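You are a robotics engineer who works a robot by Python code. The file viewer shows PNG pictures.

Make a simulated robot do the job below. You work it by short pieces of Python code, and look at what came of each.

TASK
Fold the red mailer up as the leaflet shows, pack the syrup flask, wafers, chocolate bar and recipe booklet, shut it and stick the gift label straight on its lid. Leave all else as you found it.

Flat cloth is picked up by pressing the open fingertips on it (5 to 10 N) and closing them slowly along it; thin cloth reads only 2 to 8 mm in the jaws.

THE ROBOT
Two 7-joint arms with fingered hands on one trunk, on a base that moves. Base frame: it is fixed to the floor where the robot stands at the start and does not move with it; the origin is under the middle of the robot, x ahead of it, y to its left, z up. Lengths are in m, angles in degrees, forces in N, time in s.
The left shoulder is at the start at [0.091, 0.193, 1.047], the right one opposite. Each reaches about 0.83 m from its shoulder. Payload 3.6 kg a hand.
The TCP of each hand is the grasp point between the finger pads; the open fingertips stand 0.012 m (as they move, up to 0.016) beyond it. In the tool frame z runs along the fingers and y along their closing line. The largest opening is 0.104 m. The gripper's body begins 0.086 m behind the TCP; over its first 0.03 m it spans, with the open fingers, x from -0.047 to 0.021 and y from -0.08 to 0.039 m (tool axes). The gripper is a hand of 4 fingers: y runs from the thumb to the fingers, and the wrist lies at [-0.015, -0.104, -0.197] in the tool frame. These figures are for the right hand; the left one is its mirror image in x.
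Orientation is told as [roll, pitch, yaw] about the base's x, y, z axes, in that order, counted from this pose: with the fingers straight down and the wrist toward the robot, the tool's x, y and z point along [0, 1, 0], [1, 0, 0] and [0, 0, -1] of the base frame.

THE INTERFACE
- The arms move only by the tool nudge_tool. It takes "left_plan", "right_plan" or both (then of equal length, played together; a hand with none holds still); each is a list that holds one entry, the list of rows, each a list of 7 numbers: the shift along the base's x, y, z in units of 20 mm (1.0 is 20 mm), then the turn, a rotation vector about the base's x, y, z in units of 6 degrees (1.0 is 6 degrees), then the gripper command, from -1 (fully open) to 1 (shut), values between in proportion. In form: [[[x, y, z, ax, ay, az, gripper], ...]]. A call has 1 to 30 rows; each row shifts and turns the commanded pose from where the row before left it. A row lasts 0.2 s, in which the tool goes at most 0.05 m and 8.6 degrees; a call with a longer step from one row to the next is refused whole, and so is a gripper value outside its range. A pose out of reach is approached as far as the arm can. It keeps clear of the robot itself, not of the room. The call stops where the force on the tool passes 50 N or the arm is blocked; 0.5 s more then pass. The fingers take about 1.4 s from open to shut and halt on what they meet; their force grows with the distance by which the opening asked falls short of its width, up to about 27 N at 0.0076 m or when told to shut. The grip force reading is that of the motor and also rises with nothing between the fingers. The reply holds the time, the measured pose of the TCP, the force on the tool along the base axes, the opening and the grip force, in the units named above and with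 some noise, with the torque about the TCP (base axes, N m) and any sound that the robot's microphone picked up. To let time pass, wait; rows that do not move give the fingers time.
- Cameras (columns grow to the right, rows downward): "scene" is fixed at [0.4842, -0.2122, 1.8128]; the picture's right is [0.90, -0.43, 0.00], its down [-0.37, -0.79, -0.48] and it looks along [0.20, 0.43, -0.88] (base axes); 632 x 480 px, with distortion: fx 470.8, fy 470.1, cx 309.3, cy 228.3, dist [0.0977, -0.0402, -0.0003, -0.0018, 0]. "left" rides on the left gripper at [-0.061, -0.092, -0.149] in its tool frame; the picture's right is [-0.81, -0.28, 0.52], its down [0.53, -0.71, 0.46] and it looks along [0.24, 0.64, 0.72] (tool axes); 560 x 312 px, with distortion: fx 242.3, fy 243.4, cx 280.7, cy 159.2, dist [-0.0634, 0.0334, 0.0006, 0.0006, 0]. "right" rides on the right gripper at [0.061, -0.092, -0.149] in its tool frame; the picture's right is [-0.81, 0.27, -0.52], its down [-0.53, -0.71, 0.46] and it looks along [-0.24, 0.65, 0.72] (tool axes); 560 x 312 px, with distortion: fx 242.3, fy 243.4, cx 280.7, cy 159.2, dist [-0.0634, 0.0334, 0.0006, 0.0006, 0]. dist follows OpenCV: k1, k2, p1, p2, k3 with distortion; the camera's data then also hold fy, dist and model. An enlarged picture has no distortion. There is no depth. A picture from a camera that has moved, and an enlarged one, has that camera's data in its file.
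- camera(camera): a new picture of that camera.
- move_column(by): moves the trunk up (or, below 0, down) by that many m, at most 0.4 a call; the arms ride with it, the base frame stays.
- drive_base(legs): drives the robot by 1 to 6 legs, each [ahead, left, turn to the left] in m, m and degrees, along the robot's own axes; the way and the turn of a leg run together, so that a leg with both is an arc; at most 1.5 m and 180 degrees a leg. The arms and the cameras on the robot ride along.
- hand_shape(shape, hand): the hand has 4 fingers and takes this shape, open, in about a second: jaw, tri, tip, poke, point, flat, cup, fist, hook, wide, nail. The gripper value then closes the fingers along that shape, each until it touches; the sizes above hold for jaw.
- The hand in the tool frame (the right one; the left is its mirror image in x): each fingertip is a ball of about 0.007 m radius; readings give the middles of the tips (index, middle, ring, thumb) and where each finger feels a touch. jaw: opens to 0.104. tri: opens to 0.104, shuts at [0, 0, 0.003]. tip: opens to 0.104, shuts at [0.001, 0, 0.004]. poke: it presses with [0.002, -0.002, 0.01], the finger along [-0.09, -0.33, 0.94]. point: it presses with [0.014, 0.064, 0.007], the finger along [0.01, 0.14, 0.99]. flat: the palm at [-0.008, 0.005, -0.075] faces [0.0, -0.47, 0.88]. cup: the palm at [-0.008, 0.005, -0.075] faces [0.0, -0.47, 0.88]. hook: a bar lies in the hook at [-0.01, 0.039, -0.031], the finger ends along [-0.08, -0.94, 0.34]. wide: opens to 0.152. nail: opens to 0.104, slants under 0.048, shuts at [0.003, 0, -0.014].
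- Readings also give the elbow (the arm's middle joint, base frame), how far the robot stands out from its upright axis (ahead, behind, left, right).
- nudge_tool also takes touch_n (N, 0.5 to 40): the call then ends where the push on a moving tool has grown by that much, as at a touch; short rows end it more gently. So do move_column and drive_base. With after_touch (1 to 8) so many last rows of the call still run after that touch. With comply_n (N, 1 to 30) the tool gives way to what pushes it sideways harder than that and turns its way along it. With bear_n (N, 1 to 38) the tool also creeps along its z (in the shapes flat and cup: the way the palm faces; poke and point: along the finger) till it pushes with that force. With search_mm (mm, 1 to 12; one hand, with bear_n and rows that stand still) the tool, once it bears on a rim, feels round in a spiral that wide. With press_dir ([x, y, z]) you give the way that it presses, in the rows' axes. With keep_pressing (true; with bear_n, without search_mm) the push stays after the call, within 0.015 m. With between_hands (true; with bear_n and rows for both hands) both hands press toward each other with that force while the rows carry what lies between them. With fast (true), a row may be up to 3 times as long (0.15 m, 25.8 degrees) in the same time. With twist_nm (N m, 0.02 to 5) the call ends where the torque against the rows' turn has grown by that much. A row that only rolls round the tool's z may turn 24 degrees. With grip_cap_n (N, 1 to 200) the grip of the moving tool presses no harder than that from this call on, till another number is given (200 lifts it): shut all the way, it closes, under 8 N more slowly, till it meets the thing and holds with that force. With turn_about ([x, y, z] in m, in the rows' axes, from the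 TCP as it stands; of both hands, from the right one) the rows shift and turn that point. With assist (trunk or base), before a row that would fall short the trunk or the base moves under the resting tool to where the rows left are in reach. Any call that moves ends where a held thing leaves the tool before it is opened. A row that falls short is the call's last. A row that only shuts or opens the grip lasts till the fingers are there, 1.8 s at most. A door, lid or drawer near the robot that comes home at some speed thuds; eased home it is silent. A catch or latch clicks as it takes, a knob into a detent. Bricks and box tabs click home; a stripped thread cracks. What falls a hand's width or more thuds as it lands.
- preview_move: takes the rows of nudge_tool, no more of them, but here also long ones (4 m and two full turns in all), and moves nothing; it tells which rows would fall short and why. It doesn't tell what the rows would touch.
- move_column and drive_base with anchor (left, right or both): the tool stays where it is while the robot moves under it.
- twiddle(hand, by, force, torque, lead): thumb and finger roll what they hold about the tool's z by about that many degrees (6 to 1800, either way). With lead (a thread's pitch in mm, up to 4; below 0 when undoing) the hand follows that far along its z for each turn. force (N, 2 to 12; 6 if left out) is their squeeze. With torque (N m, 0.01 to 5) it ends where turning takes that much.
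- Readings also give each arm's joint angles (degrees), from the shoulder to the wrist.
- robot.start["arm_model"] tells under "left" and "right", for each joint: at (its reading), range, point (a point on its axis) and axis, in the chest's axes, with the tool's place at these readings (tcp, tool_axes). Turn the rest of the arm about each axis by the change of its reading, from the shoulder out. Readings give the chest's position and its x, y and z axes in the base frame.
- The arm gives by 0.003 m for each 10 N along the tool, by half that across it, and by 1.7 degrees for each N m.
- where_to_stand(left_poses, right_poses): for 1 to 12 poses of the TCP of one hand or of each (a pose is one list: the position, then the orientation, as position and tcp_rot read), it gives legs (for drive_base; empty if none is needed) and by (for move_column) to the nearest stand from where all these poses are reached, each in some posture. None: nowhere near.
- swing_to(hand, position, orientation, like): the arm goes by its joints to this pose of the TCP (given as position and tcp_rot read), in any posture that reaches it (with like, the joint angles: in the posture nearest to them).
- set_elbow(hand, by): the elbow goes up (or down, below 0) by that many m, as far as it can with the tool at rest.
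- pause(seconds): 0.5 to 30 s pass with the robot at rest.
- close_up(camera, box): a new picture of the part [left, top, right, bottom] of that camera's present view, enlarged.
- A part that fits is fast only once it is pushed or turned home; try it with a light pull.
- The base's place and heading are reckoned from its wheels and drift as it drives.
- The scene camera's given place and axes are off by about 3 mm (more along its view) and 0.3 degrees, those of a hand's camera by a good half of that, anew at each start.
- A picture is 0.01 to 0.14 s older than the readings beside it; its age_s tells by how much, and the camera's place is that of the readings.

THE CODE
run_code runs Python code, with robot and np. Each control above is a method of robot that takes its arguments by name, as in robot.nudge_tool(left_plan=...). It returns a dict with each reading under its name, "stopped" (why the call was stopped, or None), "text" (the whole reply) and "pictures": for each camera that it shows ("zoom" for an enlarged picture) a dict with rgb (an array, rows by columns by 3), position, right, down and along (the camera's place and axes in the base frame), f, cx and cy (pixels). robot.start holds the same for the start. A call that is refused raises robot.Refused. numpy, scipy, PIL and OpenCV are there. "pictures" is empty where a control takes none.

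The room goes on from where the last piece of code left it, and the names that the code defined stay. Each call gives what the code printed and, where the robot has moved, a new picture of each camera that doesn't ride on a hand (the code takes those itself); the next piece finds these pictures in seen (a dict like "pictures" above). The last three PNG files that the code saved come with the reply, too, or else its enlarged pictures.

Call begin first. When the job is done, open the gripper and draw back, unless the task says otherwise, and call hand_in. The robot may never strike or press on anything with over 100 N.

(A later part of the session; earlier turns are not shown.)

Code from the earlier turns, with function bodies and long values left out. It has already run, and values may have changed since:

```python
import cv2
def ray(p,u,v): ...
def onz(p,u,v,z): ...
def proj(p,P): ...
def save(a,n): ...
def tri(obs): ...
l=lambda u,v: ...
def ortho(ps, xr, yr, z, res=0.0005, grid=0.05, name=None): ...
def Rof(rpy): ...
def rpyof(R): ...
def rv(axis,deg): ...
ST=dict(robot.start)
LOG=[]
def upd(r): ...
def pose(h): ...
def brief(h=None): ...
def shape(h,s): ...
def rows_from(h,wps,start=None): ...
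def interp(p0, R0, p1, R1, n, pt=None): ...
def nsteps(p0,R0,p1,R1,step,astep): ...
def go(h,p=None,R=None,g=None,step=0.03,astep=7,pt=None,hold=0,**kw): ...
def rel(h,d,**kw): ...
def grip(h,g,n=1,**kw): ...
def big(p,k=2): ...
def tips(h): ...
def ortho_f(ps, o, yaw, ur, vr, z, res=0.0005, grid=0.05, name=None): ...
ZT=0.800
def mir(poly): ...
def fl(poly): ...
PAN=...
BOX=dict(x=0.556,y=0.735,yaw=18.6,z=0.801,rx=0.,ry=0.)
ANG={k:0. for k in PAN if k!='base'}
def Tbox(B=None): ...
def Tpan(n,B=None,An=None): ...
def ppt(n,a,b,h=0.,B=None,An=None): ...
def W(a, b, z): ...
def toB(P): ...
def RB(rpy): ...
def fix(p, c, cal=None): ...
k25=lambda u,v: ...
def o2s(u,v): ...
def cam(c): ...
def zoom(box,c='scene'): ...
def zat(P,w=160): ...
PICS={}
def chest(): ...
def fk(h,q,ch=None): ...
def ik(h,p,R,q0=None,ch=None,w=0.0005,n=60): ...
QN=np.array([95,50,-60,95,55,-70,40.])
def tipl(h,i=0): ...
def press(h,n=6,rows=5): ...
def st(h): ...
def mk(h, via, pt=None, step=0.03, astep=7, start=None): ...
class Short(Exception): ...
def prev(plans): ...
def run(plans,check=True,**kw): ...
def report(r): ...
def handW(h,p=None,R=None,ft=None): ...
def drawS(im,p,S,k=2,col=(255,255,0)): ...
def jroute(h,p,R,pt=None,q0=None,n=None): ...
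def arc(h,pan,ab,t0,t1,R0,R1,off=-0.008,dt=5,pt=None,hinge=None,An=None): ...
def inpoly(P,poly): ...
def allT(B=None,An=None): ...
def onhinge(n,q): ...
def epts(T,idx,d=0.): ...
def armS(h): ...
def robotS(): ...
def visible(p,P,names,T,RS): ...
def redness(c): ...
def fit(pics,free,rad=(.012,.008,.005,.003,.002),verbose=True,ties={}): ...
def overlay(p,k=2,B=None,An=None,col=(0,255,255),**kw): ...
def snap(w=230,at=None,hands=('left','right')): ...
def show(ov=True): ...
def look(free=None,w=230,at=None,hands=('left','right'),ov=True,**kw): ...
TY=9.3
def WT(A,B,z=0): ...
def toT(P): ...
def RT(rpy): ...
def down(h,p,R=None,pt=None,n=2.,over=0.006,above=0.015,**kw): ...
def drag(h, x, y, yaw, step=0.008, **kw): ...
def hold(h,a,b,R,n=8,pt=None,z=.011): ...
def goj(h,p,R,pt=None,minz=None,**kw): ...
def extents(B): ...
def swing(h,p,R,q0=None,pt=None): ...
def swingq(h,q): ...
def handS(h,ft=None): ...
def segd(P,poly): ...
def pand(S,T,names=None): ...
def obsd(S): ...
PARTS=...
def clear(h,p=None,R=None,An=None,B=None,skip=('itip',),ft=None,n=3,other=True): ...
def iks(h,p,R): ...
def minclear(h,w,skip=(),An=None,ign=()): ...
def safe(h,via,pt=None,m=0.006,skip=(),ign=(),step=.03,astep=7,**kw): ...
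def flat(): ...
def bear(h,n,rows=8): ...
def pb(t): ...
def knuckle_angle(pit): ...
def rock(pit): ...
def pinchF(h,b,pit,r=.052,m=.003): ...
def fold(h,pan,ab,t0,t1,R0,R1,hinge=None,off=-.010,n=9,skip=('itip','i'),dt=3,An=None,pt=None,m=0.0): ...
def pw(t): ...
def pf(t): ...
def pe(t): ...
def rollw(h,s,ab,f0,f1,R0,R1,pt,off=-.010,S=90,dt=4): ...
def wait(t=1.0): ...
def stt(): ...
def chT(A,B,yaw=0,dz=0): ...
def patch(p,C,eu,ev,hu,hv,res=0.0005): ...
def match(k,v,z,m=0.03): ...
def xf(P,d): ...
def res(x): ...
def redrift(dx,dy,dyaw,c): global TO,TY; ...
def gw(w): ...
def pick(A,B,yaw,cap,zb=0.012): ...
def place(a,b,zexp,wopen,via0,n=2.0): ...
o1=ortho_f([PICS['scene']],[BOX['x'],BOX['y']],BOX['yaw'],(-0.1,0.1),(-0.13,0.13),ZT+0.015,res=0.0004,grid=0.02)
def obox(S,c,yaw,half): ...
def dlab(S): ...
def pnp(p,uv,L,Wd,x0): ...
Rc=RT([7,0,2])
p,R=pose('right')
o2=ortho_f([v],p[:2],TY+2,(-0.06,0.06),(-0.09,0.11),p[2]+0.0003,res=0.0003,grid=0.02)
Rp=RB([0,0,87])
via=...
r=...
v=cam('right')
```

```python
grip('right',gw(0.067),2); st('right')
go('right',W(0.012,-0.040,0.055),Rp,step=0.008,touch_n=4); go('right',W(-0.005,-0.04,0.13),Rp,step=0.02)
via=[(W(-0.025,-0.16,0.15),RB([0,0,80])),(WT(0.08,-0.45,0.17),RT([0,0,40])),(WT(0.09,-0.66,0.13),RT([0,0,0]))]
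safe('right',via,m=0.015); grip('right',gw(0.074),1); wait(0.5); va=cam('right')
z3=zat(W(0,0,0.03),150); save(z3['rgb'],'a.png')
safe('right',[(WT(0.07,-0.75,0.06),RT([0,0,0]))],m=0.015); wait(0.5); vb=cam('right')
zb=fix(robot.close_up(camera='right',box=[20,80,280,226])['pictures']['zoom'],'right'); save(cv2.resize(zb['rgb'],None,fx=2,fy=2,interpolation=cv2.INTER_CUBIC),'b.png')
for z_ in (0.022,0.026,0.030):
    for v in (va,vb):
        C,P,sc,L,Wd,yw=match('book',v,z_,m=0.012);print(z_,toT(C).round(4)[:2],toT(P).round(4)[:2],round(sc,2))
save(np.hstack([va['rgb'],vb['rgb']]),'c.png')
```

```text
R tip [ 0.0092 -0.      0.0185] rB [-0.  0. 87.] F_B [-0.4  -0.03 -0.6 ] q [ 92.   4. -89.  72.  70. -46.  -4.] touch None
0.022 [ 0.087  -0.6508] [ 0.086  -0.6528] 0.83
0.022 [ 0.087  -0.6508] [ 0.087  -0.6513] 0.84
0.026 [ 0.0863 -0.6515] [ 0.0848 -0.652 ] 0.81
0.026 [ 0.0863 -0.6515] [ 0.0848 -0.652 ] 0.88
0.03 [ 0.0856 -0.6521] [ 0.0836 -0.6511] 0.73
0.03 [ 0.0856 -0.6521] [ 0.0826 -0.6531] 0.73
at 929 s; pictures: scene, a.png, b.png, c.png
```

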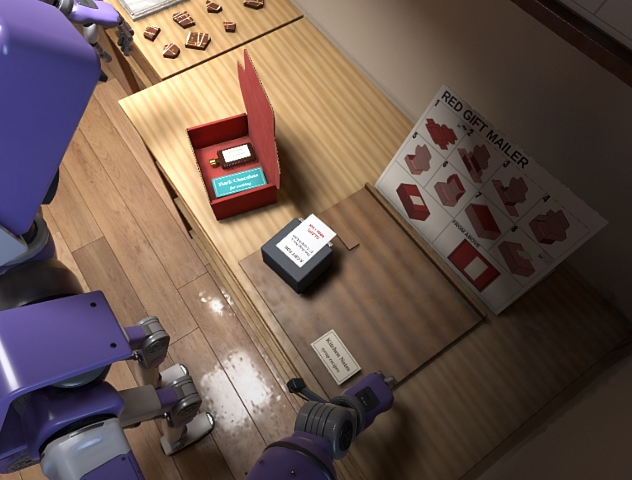

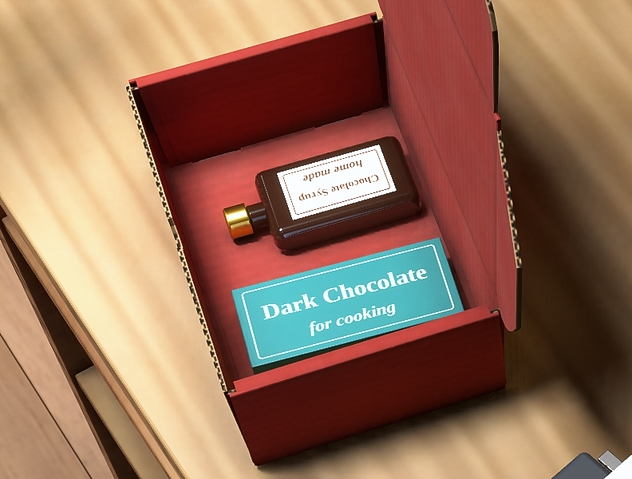

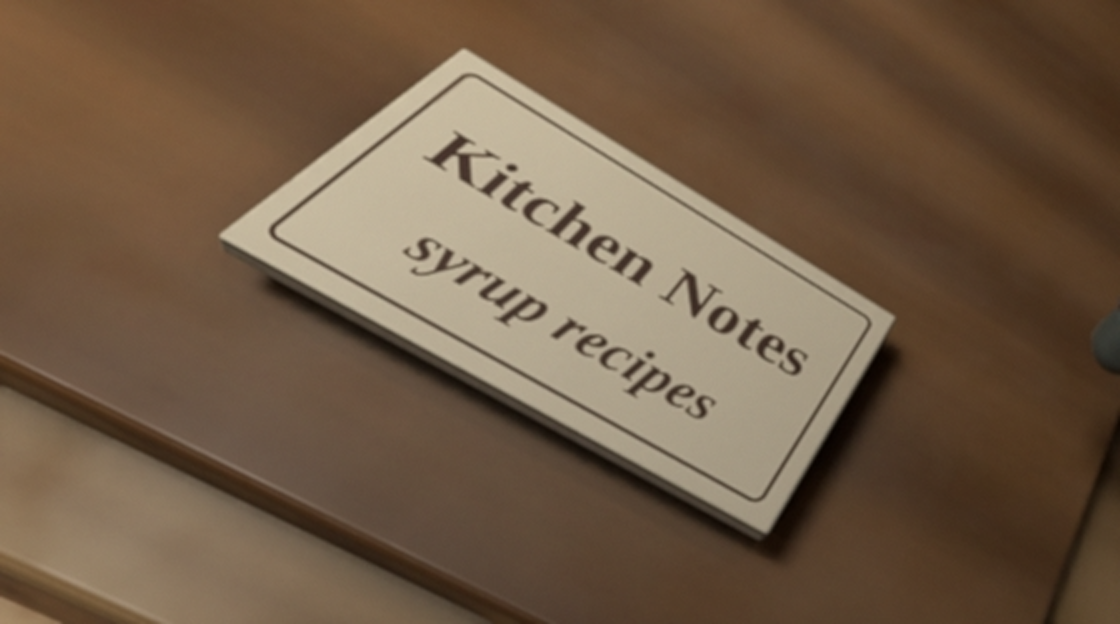

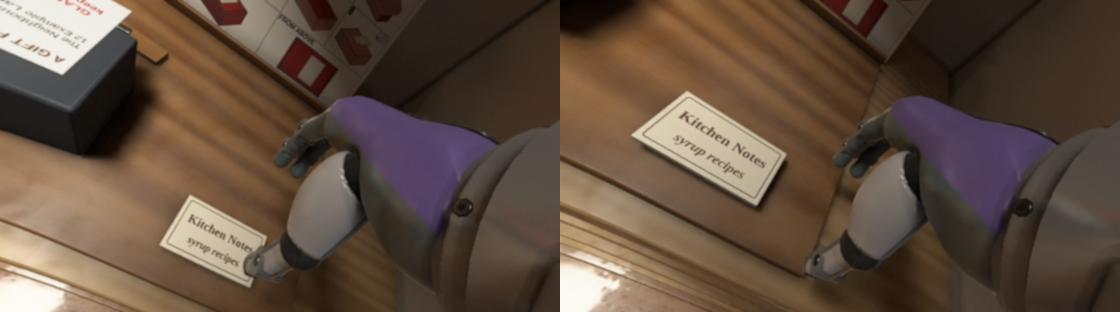

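```python
R0_=RT([0,4,0])
ptm=(tipl('right',0)+tipl('right',1))/2
safe('right',[(WT(0.085,-0.652,0.06),R0_)],pt=ptm,m=0.01)
go('right',WT(0.085,-0.652,0.042),R0_,pt=ptm,step=0.01)
r=go('right',WT(0.085,-0.652,0.026),R0_,pt=ptm,step=0.001,touch_n=1.2); p,R=pose('right')
print([toT(t).round(4) for t in tips('right')],r.get('right_touch'),ST['right_wrist_force'])
if r.get('right_touch'): print([toT(p+R@np.array(t)).round(4) for t in r['right_touch'] if t])
```

```text
STOPPED: stopped in row 11 (right hand): the force on the tool changed by as much as was asked; the commanded
[array([ 0.0863, -0.6428,  0.0332]), array([ 0.0863, -0.6602,  0.0333]), array([ 0.038, -0.677,  0.096]), array([-0.0018, -0.6513,  0.0404])] [None, [-0.0136, 0.0438, 0.0123], None, None] [-0.4, -0.6, 0.4]
[array([ 0.0851, -0.6651,  0.0253])]
at 934 s; pictures: scene
```

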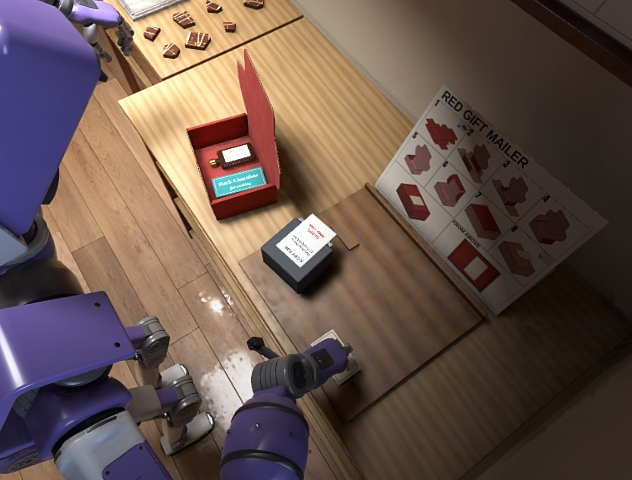

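```python
Rb=RT([0,0,0])
go('right',pose('right')[0]+[0,0,0.012],step=0.01)
go('right',WT(0.0865,-0.652,0.05),Rb)
go('right',WT(0.0865,-0.652,0.0260),Rb,step=0.004,touch_n=2); wait(0.5); print(toT(pose('right')[0]).round(4))
e=0.0261-toT(pose('right')[0])[2]
if abs(e)>0.0007: go('right',pose('right')[0]+[0,0,e],Rb); print(toT(pose('right')[0]).round(4))
r=grip('right',1.0,2,grip_cap_n=5); brief('right'); print(r.get('right_touch'))
go('right',pose('right')[0]+[0,0,0.02],Rb,step=0.004); wait(0.5); print(ST['right_mean force'],LOG[-1].get('right_touch'),ST['right_grip_width'])
v=cam('right'); p,R=pose('right')
o2=ortho_f([v],p[:2],TY,(-0.06,0.06),(-0.09,0.11),p[2]-0.001,res=0.0003,grid=0.02); save(o2*1.2,'c.png'); save(big(v)*1.2,'b.png')
```

```text
[ 0.0855 -0.6531  0.0246]
[ 0.0866 -0.6518  0.0257]
R p [0.6422, -0.0204, 0.8257] r [-0.5, -0.1, 9.4] F [0.2, 0.0, 0.1] T [-0.01, 0.03, -0.02] w 0.0537 gf 4.7 q [74.6, 81.6, -81.1, 123.7, 28.3, -46.8, 68.2]
[[0.0088, 0.0286, 0.004], [-0.0097, 0.028, 0.0034], None, [-0.0002, -0.0307, 0.0028]]
[0.14, -0.21, -0.12] [[0.0091, 0.0275, 0.0037], [-0.0095, 0.0275, 0.0043], None, [-0.0002, -0.031, 0.003]] 0.0537
at 942 s; pictures: scene, c.png, b.png
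```

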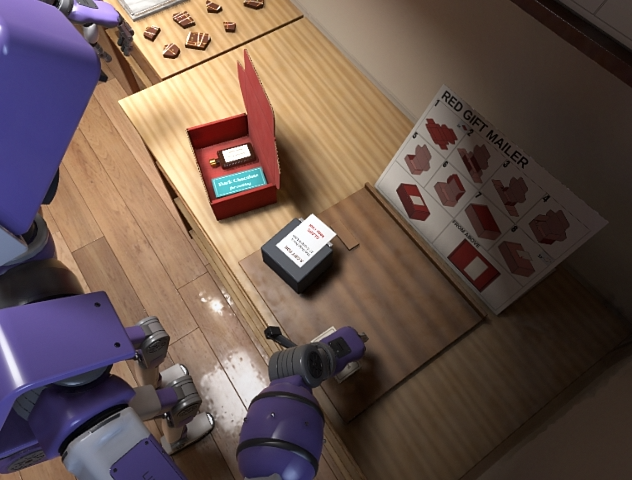

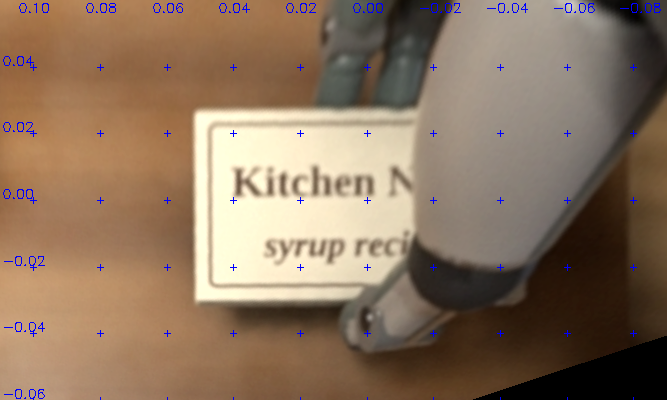

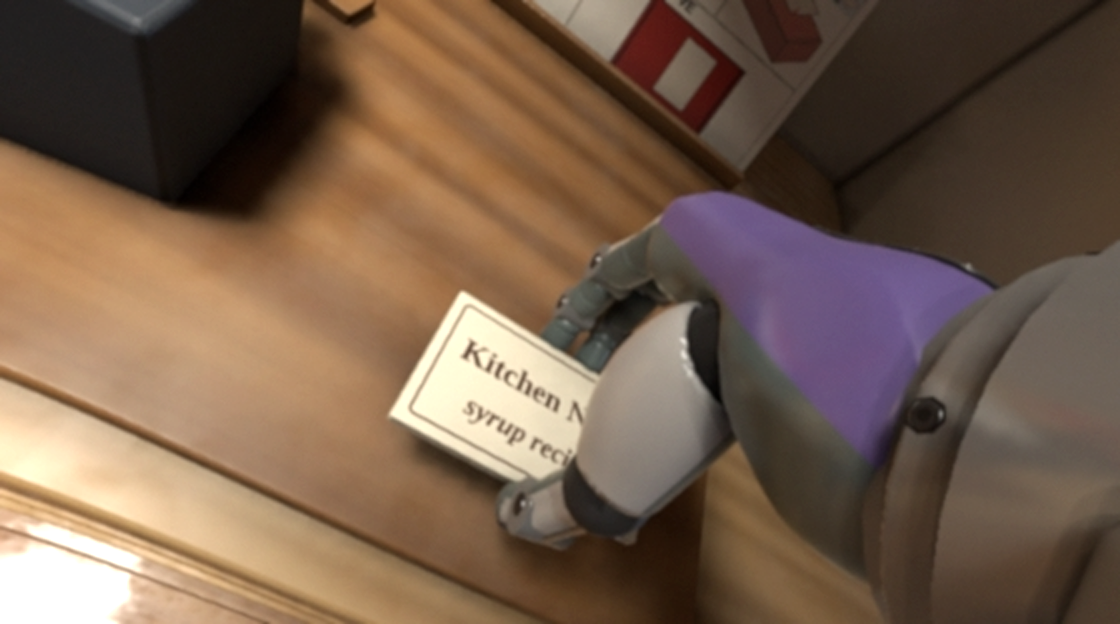

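```python
Rp=RB([0,0,90])
via=[(WT(0.09,-0.63,0.15),RT([0,0,5])),(WT(0.08,-0.45,0.16),RT([0,0,40])),(W(-0.025,-0.16,0.15),RB([0,0,80])),(W(0.0,0.035,0.125),Rp)]
safe('right',via,m=0.015,step=0.025); wait(0.5); print(ST['right_mean force'],LOG[-1].get('right_touch'))
safe('right',[(W(0.012,0.04,0.105),Rp)],m=0.004)
r=go('right',W(0.016,0.04,0.045),Rp,step=0.005,touch_n=2.5); st('right')
if not r['stopped']:
    r=go('right',W(0.016,0.04,0.02),Rp,step=0.0012,touch_n=1.5); print(toB(pose('right')[0]).round(4),ST['right_wrist_force'],r.get('right_touch'))
v=cam('right'); save(overlay(v,2),'b.png')
```

```text
[0.48, -0.03, -0.39] [[0.0082, 0.0281, 0.0035], [-0.0091, 0.0276, 0.0046], None, [0.0004, -0.0297, 0.0025]]
R tip [0.005  0.0735 0.0396] rB [ 0.  0. 90.] F_B [-0.01  0.2   0.3 ] q [ 94. -15. -84.  46.  79. -48. -21.] touch [[0.0095, 0.0286, 0.0041], [-0.01, 0.0284, 0.0044], None, [0.0006, -0.0307, 0.0029]]
STOPPED: stopped in row 9 (right hand): the force on the tool changed by as much as was asked; the commanded 
[0.0147 0.0424 0.0363] [-1.2, 0.5, 0.4] [[0.0095, 0.0283, 0.0042], [-0.0084, 0.0293, 0.0059], None, [0.0002, -0.0301, 0.0027]]
at 954 s; pictures: scene, b.png
```

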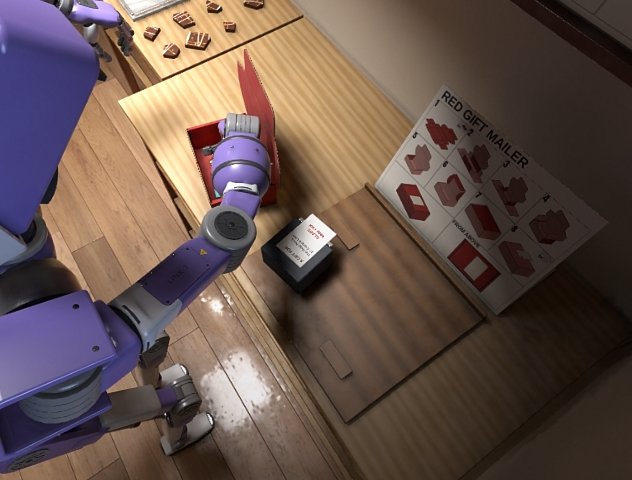

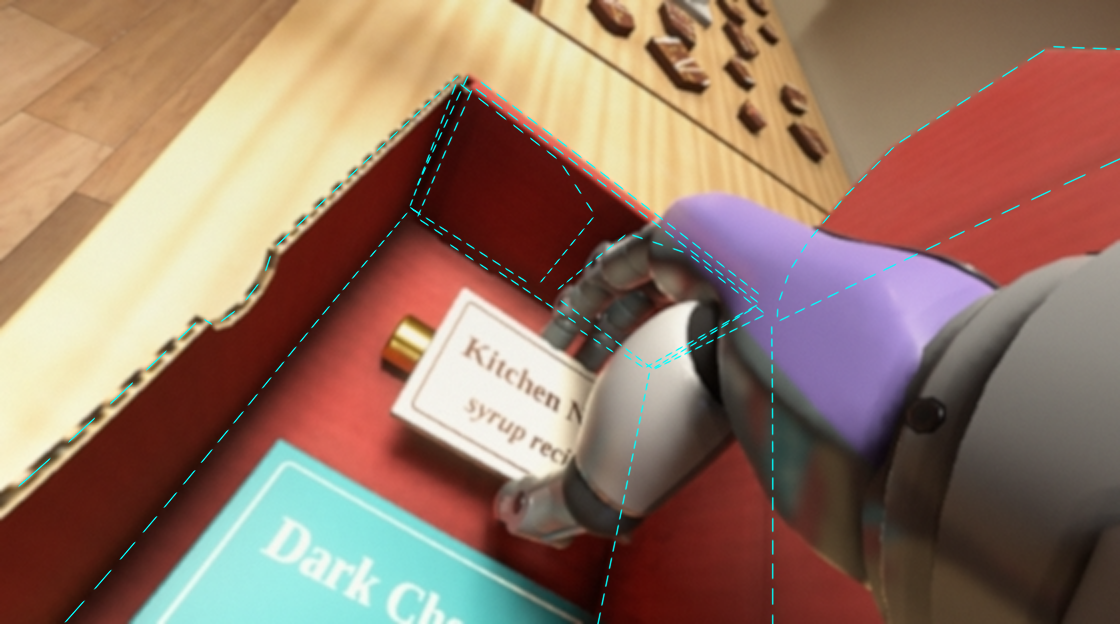

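```python
wait(0.5); print(ST['right_mean force'])
r=go('right',W(0.014,0.041,0.026),Rp,step=0.001,touch_n=2.5); print(toB(pose('right')[0]).round(4),ST['right_wrist_force'],r.get('right_touch'))
wait(0.5); print(ST['right_mean force'],toB(pose('right')[0]).round(4))
v=cam('right'); save(big(v),'b.png')
```

```text
[-0.35, -0.17, 0.51]
STOPPED: stopped in row 4 (right hand): the force on the tool changed by as much as was asked; the commanded 
[0.0143 0.0419 0.0359] [0.1, 0.2, 2.0] [[0.0089, 0.0269, 0.0041], [-0.0101, 0.0288, 0.0065], None, [0.0005, -0.0305, 0.0021]]
[-0.06, 0.02, 0.51] [0.0144 0.0419 0.0359]
at 957 s; pictures: scene, b.png
```

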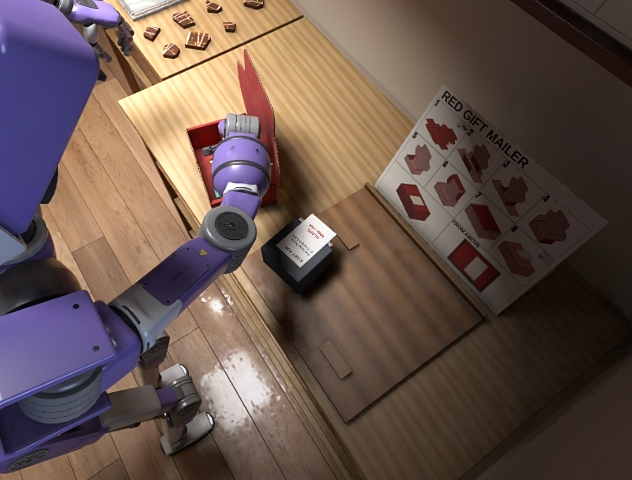

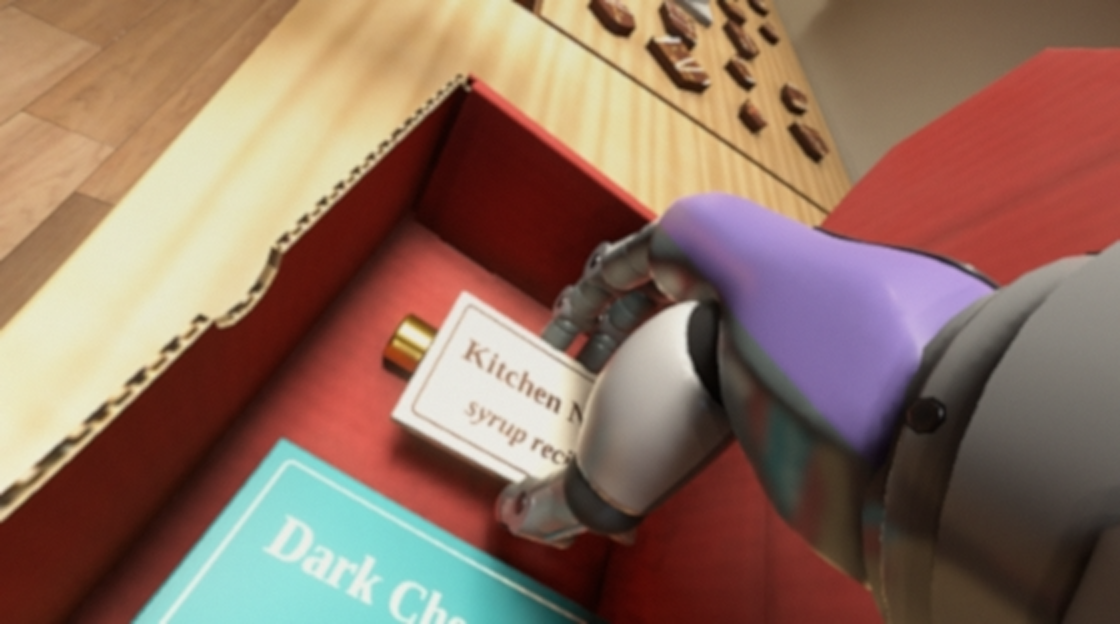

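```python
grip('right',gw(0.066),2); st('right')
go('right',W(0.012,0.040,0.07),Rp,step=0.008,touch_n=4); go('right',W(-0.005,0.02,0.13),Rp,step=0.02)
via=[(W(-0.025,-0.16,0.15),RB([0,0,80])),(WT(0.02,-0.45,0.19),RT([0,0,30])),(WT(0.03,-0.62,0.2),RT([0,0,0]))]
safe('right',via,m=0.015)
look(['x','y','yaw','lid','WL','WR','tuck'],w=190,at=W(0.03,0,0.08),hands=('left',))
o1=ortho_f([PICS['scene']],[BOX['x'],BOX['y']],BOX['yaw'],(-0.1,0.1),(-0.13,0.13),ZT+0.027,res=0.0004,grid=0.02); save(o1,'c.png')
```

```text
R tip [0.0064 0.0811 0.0328] rB [ 0. -0. 90.] F_B [0.69 0.15 0.1 ] q [ 93. -15. -84.  44.  79. -47. -22.] touch None
Traceback (most recent call last):
  File "code138", line 5, in <module>
    safe('right',via,m=0.015)
    ~~~~^^^^^^^^^^^^^^^^^^^^^
  File "code38", line 13, in safe
    return run({h:mk(h,via,pt,step,astep)},**kw)
  File "code17", line 11, in run
    if bad: raise Short('preview: '+' | '.join(bad))
            ^^^^^^^^^^^^^^^^^^^^^^^^^^^^^^^^^^^^^^^^
Short: preview: right hand would fall short: row 13, 14, 15, 16, 17, 18 (row 13: joint 4 at its end (1 is at the shoulder); short by 0.011 m and 2.0 degrees; the last pose is in reach with the trunk moved by 0.05 m; with assist the robot looks for a place from which the rows are in reach)
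at 961 s; pictures: scene
```

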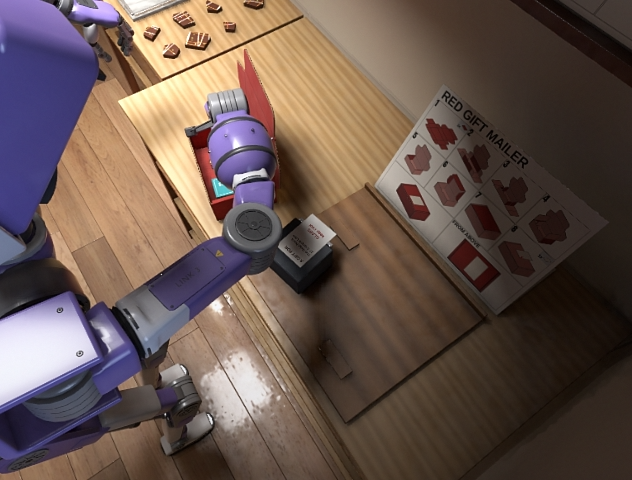

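```python
via=[(W(-0.025,-0.16,0.15),RB([0,0,80])),(WT(0.08,-0.45,0.17),RT([0,0,40])),(WT(0.12,-0.64,0.16),RT([0,0,0]))]
safe('right',via,m=0.015)
look(['x','y','yaw','lid','WL','WR','tuck'],w=190,at=W(0.03,0,0.08),hands=('left',))
o1=ortho_f([PICS['scene']],[BOX['x'],BOX['y']],BOX['yaw'],(-0.1,0.1),(-0.13,0.13),ZT+0.027,res=0.0004,grid=0.02); save(o1,'c.png')
print({k:(v if not isinstance(v,(dict,)) else {kk:(np.round(vv,4).tolist() if not isinstance(vv,(str,type(None))) else vv) for kk,vv in v.items()}) for k,v in PAN.items() if k in('lid','tuck','WL','WR','B','F','IL','TL','SL')})
```

```text
fit {'x': 610.4, 'y': 517.3, 'yaw': -4.1, 'lid': (0.6, ''), 'WL': (1.0, 39), 'WR': (9.9, 29), 'tuck': (0.9, 19)} med 0.57
{'F': ('base', (-0.0763, 0), (0, 1), [(-0.0763, -0.115), (-0.0763, 0.115), (-0.1543, 0.115), (-0.1543, 0.011), (-0.14629999999999999, 0.008), (-0.14329999999999998, 0), (-0.14629999999999999, -0.008), (-0.1543, -0.011), (-0.1543, -0.115)]), 'B': ('base', (0.0763, 0), (0, -1), [(0.0763, -0.115), (0.0763, 0.115), (0.1543, 0.115), (0.1543, -0.115)]), 'lid': ('B', (0.1543, 0), (0, -1), [(0.1543, -0.107), (0.1543, 0.107), (0.304, 0.107), (0.304, -0.107)]), 'tuck': ('lid', (0.304, 0), (0, -1), [(0.304, -0.1025), (0.304, 0.1025), (0.355, 0.1025), (0.367, 0.099), (0.373, 0.092), (0.376, 0.08), (0.376, -0.08), (0.373, -0.092), (0.367, -0.099), (0.355, -0.1025)]), 'WL': ('lid', (0, 0.107), (1, 0), [(0.157, 0.107), (0.158, 0.117), (0.165, 0.134), (0.176, 0.147), (0.195, 0.162), (0.221, 0.176), (0.2725, 0.176), (0.297, 0.107)]), 'WR': ('lid', (0, -0.107), (-1, 0), [(0.157, -0.107), (0.158, -0.117), (0.165, -0.134), (0.176, -0.147), (0.195, -0.162), (0.221, -0.176), (0.2725, -0.176), (0.297, -0.107)]), 'SL': ('base', (0, 0.118), (1, 0), [(-0.078, 0.118), (0.078, 0.118), (0.078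, 0.197), (-0.078, 0.197)]), 'TL': ('SL', (0, 0.197), (1, 0), [(-0.074, 0.197), (0.074, 0.197), (0.074, 0.2028), (-0.074, 0.2028)]), 'IL': ('TL', (0, 0.2028), (1, 0), [(-0.0735, 0.2028), (0.0735, 0.2028), (0.0707, 0.279), (0.055, 0.279), (0.053, 0.282), (0.027, 0.282), (0.025, 0.279), (-0.025, 0.279), (-0.027, 0.282), (-0.053, 0.282), (-0.055, 0.279), (-0.0707, 0.279)])}
at 966 s; pictures: scene, a.png, b.png, c.png
```

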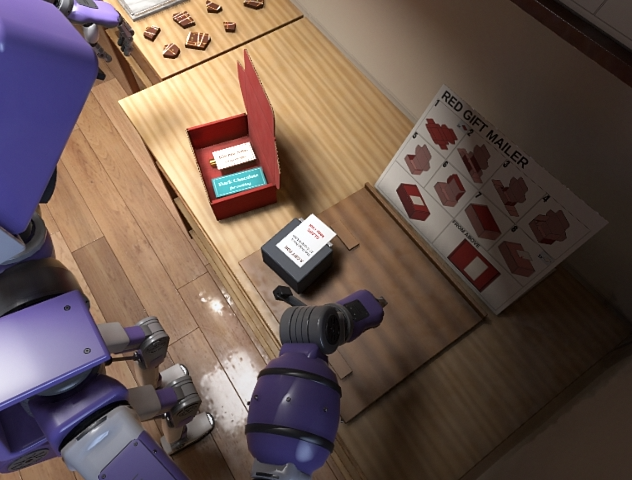

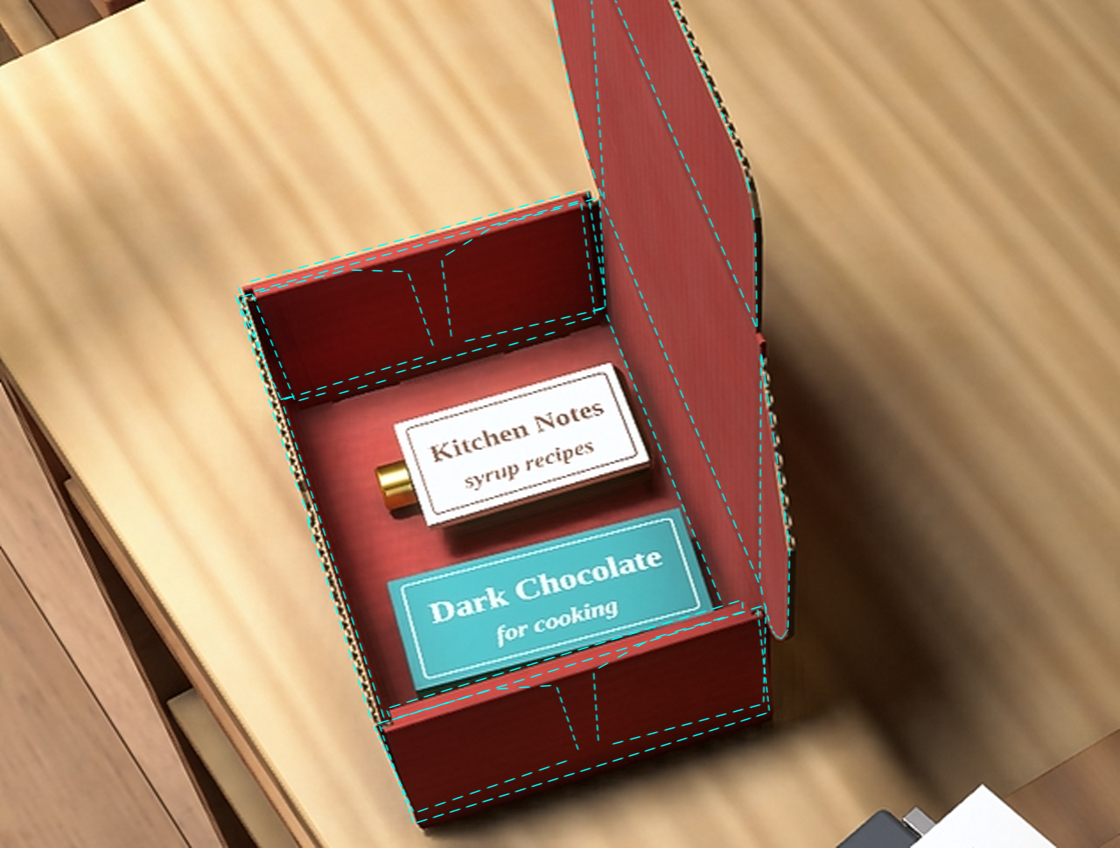

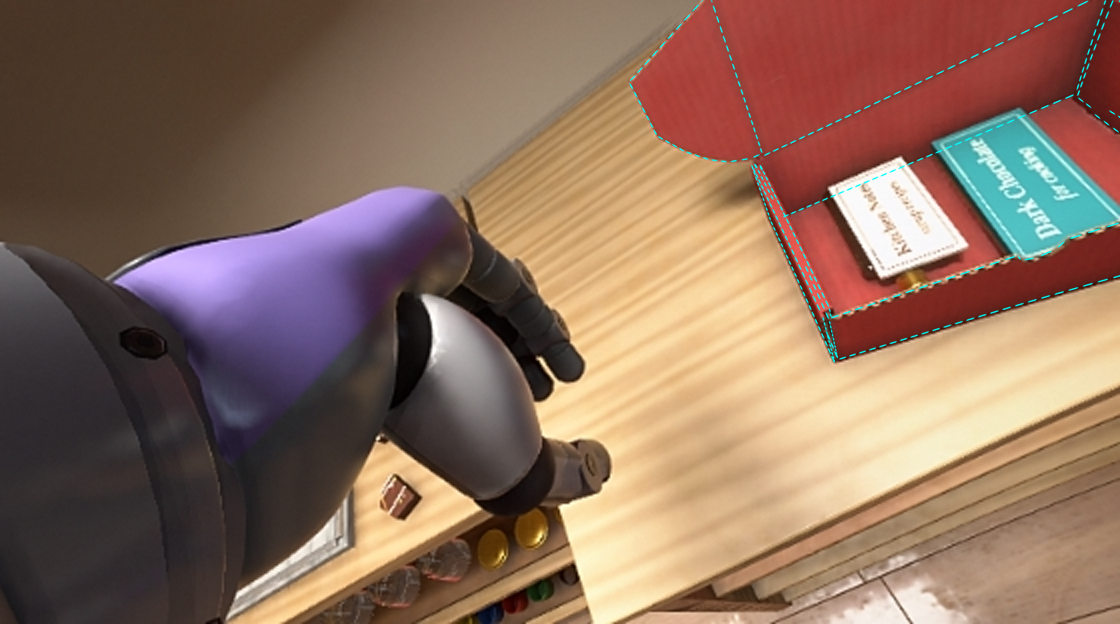

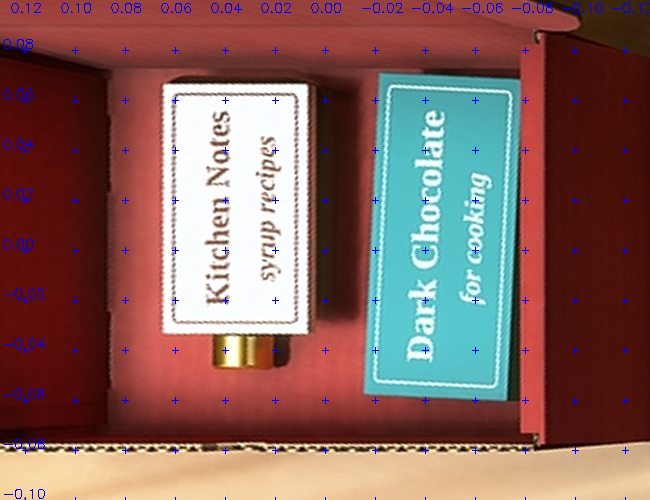

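```python
BOX.update(x=0.6106,y=0.5150,yaw=-4.1)
grip('right',-1,1,grip_cap_n=200); shape('right','point'); print(ST['right_fingertips'])
S=handS('right'); print([(n,np.round(s,3).tolist()) for n,s in zip(PARTS,S) if s[2]>-0.045])
def chB(a,b,yaw=0,dz=0):
    rp=np.array(ST['robot x, y, heading']); Rz=rv([0,0,1],BOX['yaw']+yaw-rp[2]); cp,cR=chest(); P=W(a,b,0);P[2]=0
    return P+Rz@(cp-np.array([rp[0],rp[1],0]))+[0,0,dz], Rz@cR
ch=chB(-0.53,0)
pt=tipl('right')
for pit in (-30,-45):
  q=QN
  for t,yw in [(0,95),(20,90),(45,80),(70,70),(90,60),(110,50),(132,40)]:
    An=dict(ANG,WR=t); R=RB([0,pit,yw]); P=ppt('WR',0.224,-0.107-0.052,-0.009,An=An)
    q,e,a_,pts=ik('right',P-R@pt,R,q,ch)
    print(pit,t,yw,toB(P).round(3),clear('right',P-R@pt,R,An=An,skip=('itip',),n=3,other=False),q.round(),round(e*1000),toT(pts[3]).round(2))
```

```text
[[0.0124, 0.0598, 0.002], [-0.0087, -0.0073, -0.0518], [-0.0246, -0.0122, -0.0571], [0.0187, 0.0332, -0.0274]]
[('i', [0.01, 0.052, -0.042, 0.009]), ('i', [0.011, 0.054, -0.033, 0.009]), ('i', [0.011, 0.055, -0.025, 0.008]), ('itip', [0.011, 0.057, -0.016, 0.008]), ('itip', [0.012, 0.058, -0.007, 0.008]), ('itip', [0.012, 0.06, 0.002, 0.008]), ('m', [-0.011, 0.024, -0.043, 0.009]), ('m', [-0.011, 0.025, -0.032, 0.009]), ('m', [-0.011, 0.026, -0.021, 0.009]), ('m', [-0.01, 0.019, -0.027, 0.009]), ('m', [-0.01, 0.012, -0.033, 0.008]), ('mtip', [-0.009, 0.006, -0.04, 0.008]), ('r', [-0.03, 0.018, -0.036, 0.009]), ('r', [-0.029, 0.019, -0.025, 0.009]), ('r', [-0.028, 0.013, -0.032, 0.009]), ('r', [-0.027, 0.007, -0.038, 0.008]), ('rtip', [-0.026, 0.0, -0.044, 0.008]), ('th', [0.021, 0.001, -0.042, 0.011]), ('ttip', [0.02, 0.011, -0.037, 0.01]), ('ttip', [0.02, 0.022, -0.032, 0.009]), ('ttip', [0.019, 0.033, -0.027, 0.008])]
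-30 0 95 [ 0.096 -0.159  0.148] WR/i:1 label/th:57 disp/th:59 [  94.   27.  -45.   23.  115.  -98. -101.] 53 [-0.12 -0.38  0.31]
-30 20 90 [ 0.078 -0.159  0.149] WR/i:5 label/th:59 lid/i:60 [  92.   27.  -38.   23.  111.  -97. -100.] 24 [-0.12 -0.38  0.3 ]
-30 45 80 [ 0.057 -0.15   0.15 ] WR/i:10 lid/i:60 label/th:60 [ 77.  35. -30.  50. 111. -85. -85.] 0 [-0.18 -0.41  0.25]
-30 70 70 [ 0.042 -0.133  0.151] WR/i:13 lid/i:58 disp/th:64 [ 61.  40. -21.  76. 106. -70. -69.] 0 [-0.24 -0.42  0.21]
-30 90 60 [ 0.036 -0.116  0.152] WR/i:15 lid/i:56 disp/th:74 [ 51.  42. -18.  92.  97. -57. -54.] 0 [-0.28 -0.42  0.19]
-30 110 50 [ 0.036 -0.098  0.152] WR/i:17 lid/i:54 SR/m:69 [ 45.  44. -20. 105.  82. -45. -35.] 0 [-0.3  -0.42  0.19]
-30 132 40 [ 0.043 -0.079  0.151] WR/i:18 lid/i:49 SR/m:65 [ 42.  41. -22. 113.  57. -42. -10.] 0 [-0.31 -0.41  0.17]
-45 0 95 [ 0.096 -0.159  0.148] WR/i:3 label/th:32 disp/th:34 [  96.   21.  -38.    3.  119. -107. -111.] 75 [-0.1  -0.35  0.32]
-45 20 90 [ 0.078 -0.159  0.149] WR/i:8 label/th:33 disp/th:35 [  94.   21.  -31.    3.  114. -105. -112.] 45 [-0.1  -0.36  0.31]
-45 45 80 [ 0.057 -0.15   0.15 ] WR/i:13 label/th:35 disp/th:37 [ 169.  -22.  -51.    3.   87. -114. -171.] 642 [-0.17 -0.1   0.63]
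-45 70 70 [ 0.042 -0.133  0.151] WR/i:17 disp/th:39 label/thb:50 [ 169.  -22.  -52.    3.   87. -111. -171.] 636 [-0.17 -0.1   0.63]
-45 90 60 [ 0.036 -0.116  0.152] WR/i:19 disp/thb:49 lid/i:60 [ 169.  -22.  -51.    3.   88. -111. -171.] 630 [-0.17 -0.1   0.63]
-45 110 50 [ 0.036 -0.098  0.152] WR/i:21 SR/th:56 TR/th:56 [ 169.  -22.  -50.    3.   89. -110. -171.] 623 [-0.17 -0.1   0.63]
-45 132 40 [ 0.043 -0.079  0.151] WR/i:22 SR/th:41 TR/th:41 [ 169.  -22.  -49.    3.   89. -110. -171.] 618 [-0.17 -0.1   0.63]
at 973 s; pictures: scene
```

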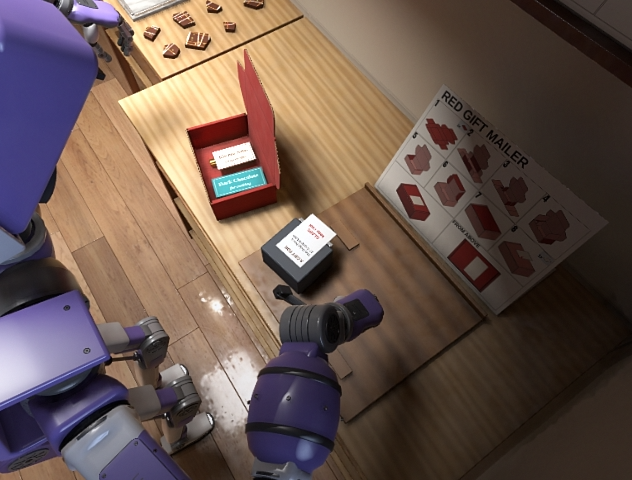

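```python
def wingplan(h,ch,keys,d=0.052,aa=0.224,off=-0.009,pr=True):
    pan='WR' if h=='right' else 'WL'; sg=-1 if h=='right' else 1; q=QN; pt=tipl('right').copy()
    for t,rp in keys:
        An=dict(ANG,**{pan:t}); R=RB(rp); P=ppt(pan,aa,sg*(0.107+d),off,An=An)
        q,e,a_,pts=ik(h,P-R@pt,R,q,ch)
        print(t,rp,clear(h,P-R@pt,R,An=An,skip=('itip',),n=3,other=False),q.round(),round(e*1000),toT(pts[3]).round(2))
for da,db in [(-0.45,0),(-0.45,-0.04)]:
    ch=chB(da,db); print(da,db,toT(ch[0]).round(2))
    wingplan('right',ch,[(0,[0,-30,92]),(20,[0,-30,85]),(45,[0,-30,78]),(70,[0,-30,70]),(90,[0,-30,65]),(110,[0,-30,60]),(132,[0,-30,55])])
    for P,rp in [(W(-0.03,0.115,0.055),[0,0,-90]),(W(-0.078,0.03,0.055),[0,0,0])]:
        q,e,a_,pts=ik('left',P,RB(rp),QN,ch); print('hold',rp,q.round(),round(e*1000))
```

```text
-0.45 0 [-0.25 -0.02  0.4 ]
0 [0, -30, 92] WR/i:0 label/th:57 disp/th:59 [ 83.  35. -41.  42. 119. -94. -95.] 0 [-0.09 -0.43  0.27]
20 [0, -30, 85] WR/i:4 label/th:59 lid/i:61 [ 69.  42. -30.  64. 117. -85. -83.] 0 [-0.15 -0.45  0.24]
45 [0, -30, 78] WR/i:9 lid/i:60 label/th:60 [ 55.  46. -19.  82. 113. -76. -73.] 0 [-0.2  -0.45  0.21]
70 [0, -30, 70] WR/i:13 lid/i:58 disp/th:64 [ 42.  47. -11.  97. 107. -66. -63.] 0 [-0.24 -0.45  0.19]
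90 [0, -30, 65] WR/i:16 lid/i:55 disp/th:72 [ 36.  46.  -8. 106. 100. -60. -55.] 0 [-0.26 -0.44  0.18]
110 [0, -30, 60] WR/i:17 lid/i:52 SR/m:70 [ 33.  45.  -9. 112.  92. -54. -46.] 0 [-0.27 -0.44  0.18]
132 [0, -30, 55] WR/i:17 lid/r:43 SR/m:65 [ 33.  44. -11. 117.  81. -49. -35.] 0 [-0.27 -0.43  0.17]
hold [0, 0, -90] [ 78.  53. -69. 108.  92. -60. -47.] 0
hold [0, 0, 0] [  84.   32.  -93.  133.   20. -100.   96.] 0
-0.45 -0.04 [-0.26 -0.06  0.4 ]
0 [0, -30, 92] WR/i:0 label/th:57 disp/th:59 [ 80.  34. -40.  50. 118. -89. -90.] 0 [-0.1  -0.46  0.26]
20 [0, -30, 85] WR/i:4 label/th:59 lid/i:61 [ 67.  40. -30.  70. 114. -81. -79.] 0 [-0.15 -0.48  0.23]
45 [0, -30, 78] WR/i:9 lid/i:60 label/th:60 [ 55.  43. -21.  87. 109. -72. -69.] 0 [-0.2  -0.48  0.2 ]
70 [0, -30, 70] WR/i:13 lid/i:58 disp/th:64 [ 44.  45. -16. 101. 102. -61. -58.] 0 [-0.24 -0.48  0.19]
90 [0, -30, 65] WR/i:16 lid/i:55 disp/th:72 [ 39.  45. -15. 109.  95. -55. -49.] 0 [-0.26 -0.48  0.18]
110 [0, -30, 60] WR/i:17 lid/i:52 SR/m:70 [ 37.  45. -17. 115.  85. -49. -38.] 0 [-0.27 -0.48  0.18]
132 [0, -30, 55] WR/i:17 lid/r:43 SR/m:65 [ 37.  43. -20. 119.  73. -46. -27.] 0 [-0.26 -0.47  0.17]
hold [0, 0, -90] [ 76.  58. -66. 107.  97. -61. -54.] 0
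hold [0, 0, 0] [ 78.  41. -87. 137.  17. -97.  90.] 0
at 973 s; pictures: none, as the robot has not moved
```

```python
safe('right',[(WT(0.11,-0.66,0.2),RT([0,-10,10]))])
def driveto(P,head,order='lat'):
    rp=np.array(ST['robot x, y, heading']); d=rv([0,0,1],-rp[2])@np.array([P[0]-rp[0],P[1]-rp[1],0]); t=head-rp[2]
    legs=[[0,float(d[1]),0],[float(d[0]),0,0],[0,0,float(t)]] if order=='lat' else [[float(d[0]),0,0],[0,float(d[1]),0],[0,0,float(t)]]
    legs=[l for l in legs if abs(l[0])+abs(l[1])>0.004 or abs(l[2])>0.5]; print(np.round(legs,3).tolist())
    r=upd(robot.drive_base(legs=legs)); report(r); rp=np.array(ST['robot x, y, heading']); print('robot T',toT([rp[0],rp[1],0])[:2].round(3),round(rp[2]-TY,1),toT(pose('left')[0]).round(3),toT(pose('right')[0]).round(3))
driveto(W(-0.45,0,0),BOX['yaw'])
```

```text
[[0.0, 0.329, 0.0], [0.049, 0.0, 0.0], [0.0, 0.0, -13.7]]
robot T [-0.297 -0.022] -13.5 [0.183 0.359 0.25 ] [ 0.069 -0.436  0.2  ]
at 979 s; pictures: scene
```

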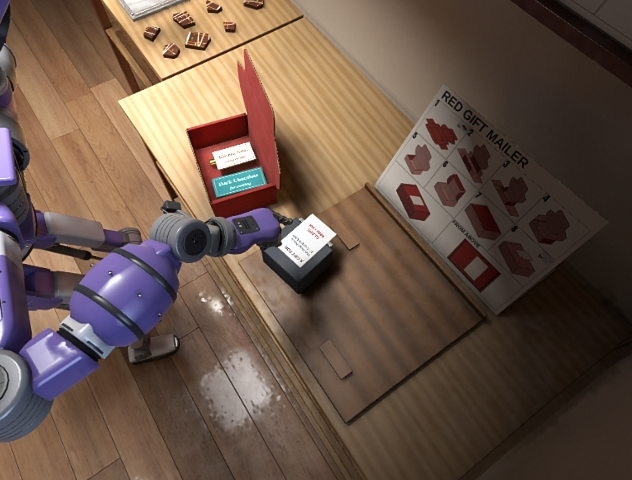

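```python
safe('left',[(W(-0.04,0.24,0.17),RB([0,-10,-35]))],m=0.03)
safe('right',[(W(-0.03,-0.24,0.19),RB([0,-15,35]))],m=0.03); wait(0.5)
def relocal(rad=(.025,.015,.008,.005,.003,.002),hands=('left','right'),w=190):
    snap(w,W(0.02,0,0.07),hands); B0=dict(BOX)
    fit([PICS['scene']],['x','y','yaw'],rad=(.008,.005,.003,.002)); Bs=dict(BOX)
    out=[]
    for h in hands:
        BOX.update(Bs); fit([PICS[h]],['x','y','yaw'],rad=rad)
    BOX.update(Bs); fit([PICS[h] for h in hands],['x','y','yaw'],rad=rad); Bh=dict(BOX); BOX.update(Bs)
    return Bs,Bh
Bs,Bh=relocal(); BOX.update(Bh); show(); BOX.update(Bs)
```

```text
fit {'x': 610.0, 'y': 514.2, 'yaw': -4.3} med 0.62
fit {'x': 608.2, 'y': 507.2, 'yaw': -3.7} med 0.37
fit {'x': 608.0, 'y': 505.3, 'yaw': -4.1} med 0.32
fit {'x': 608.3, 'y': 505.9, 'yaw': -3.9} med 0.43
at 983 s; pictures: scene, a.png, b.png
```

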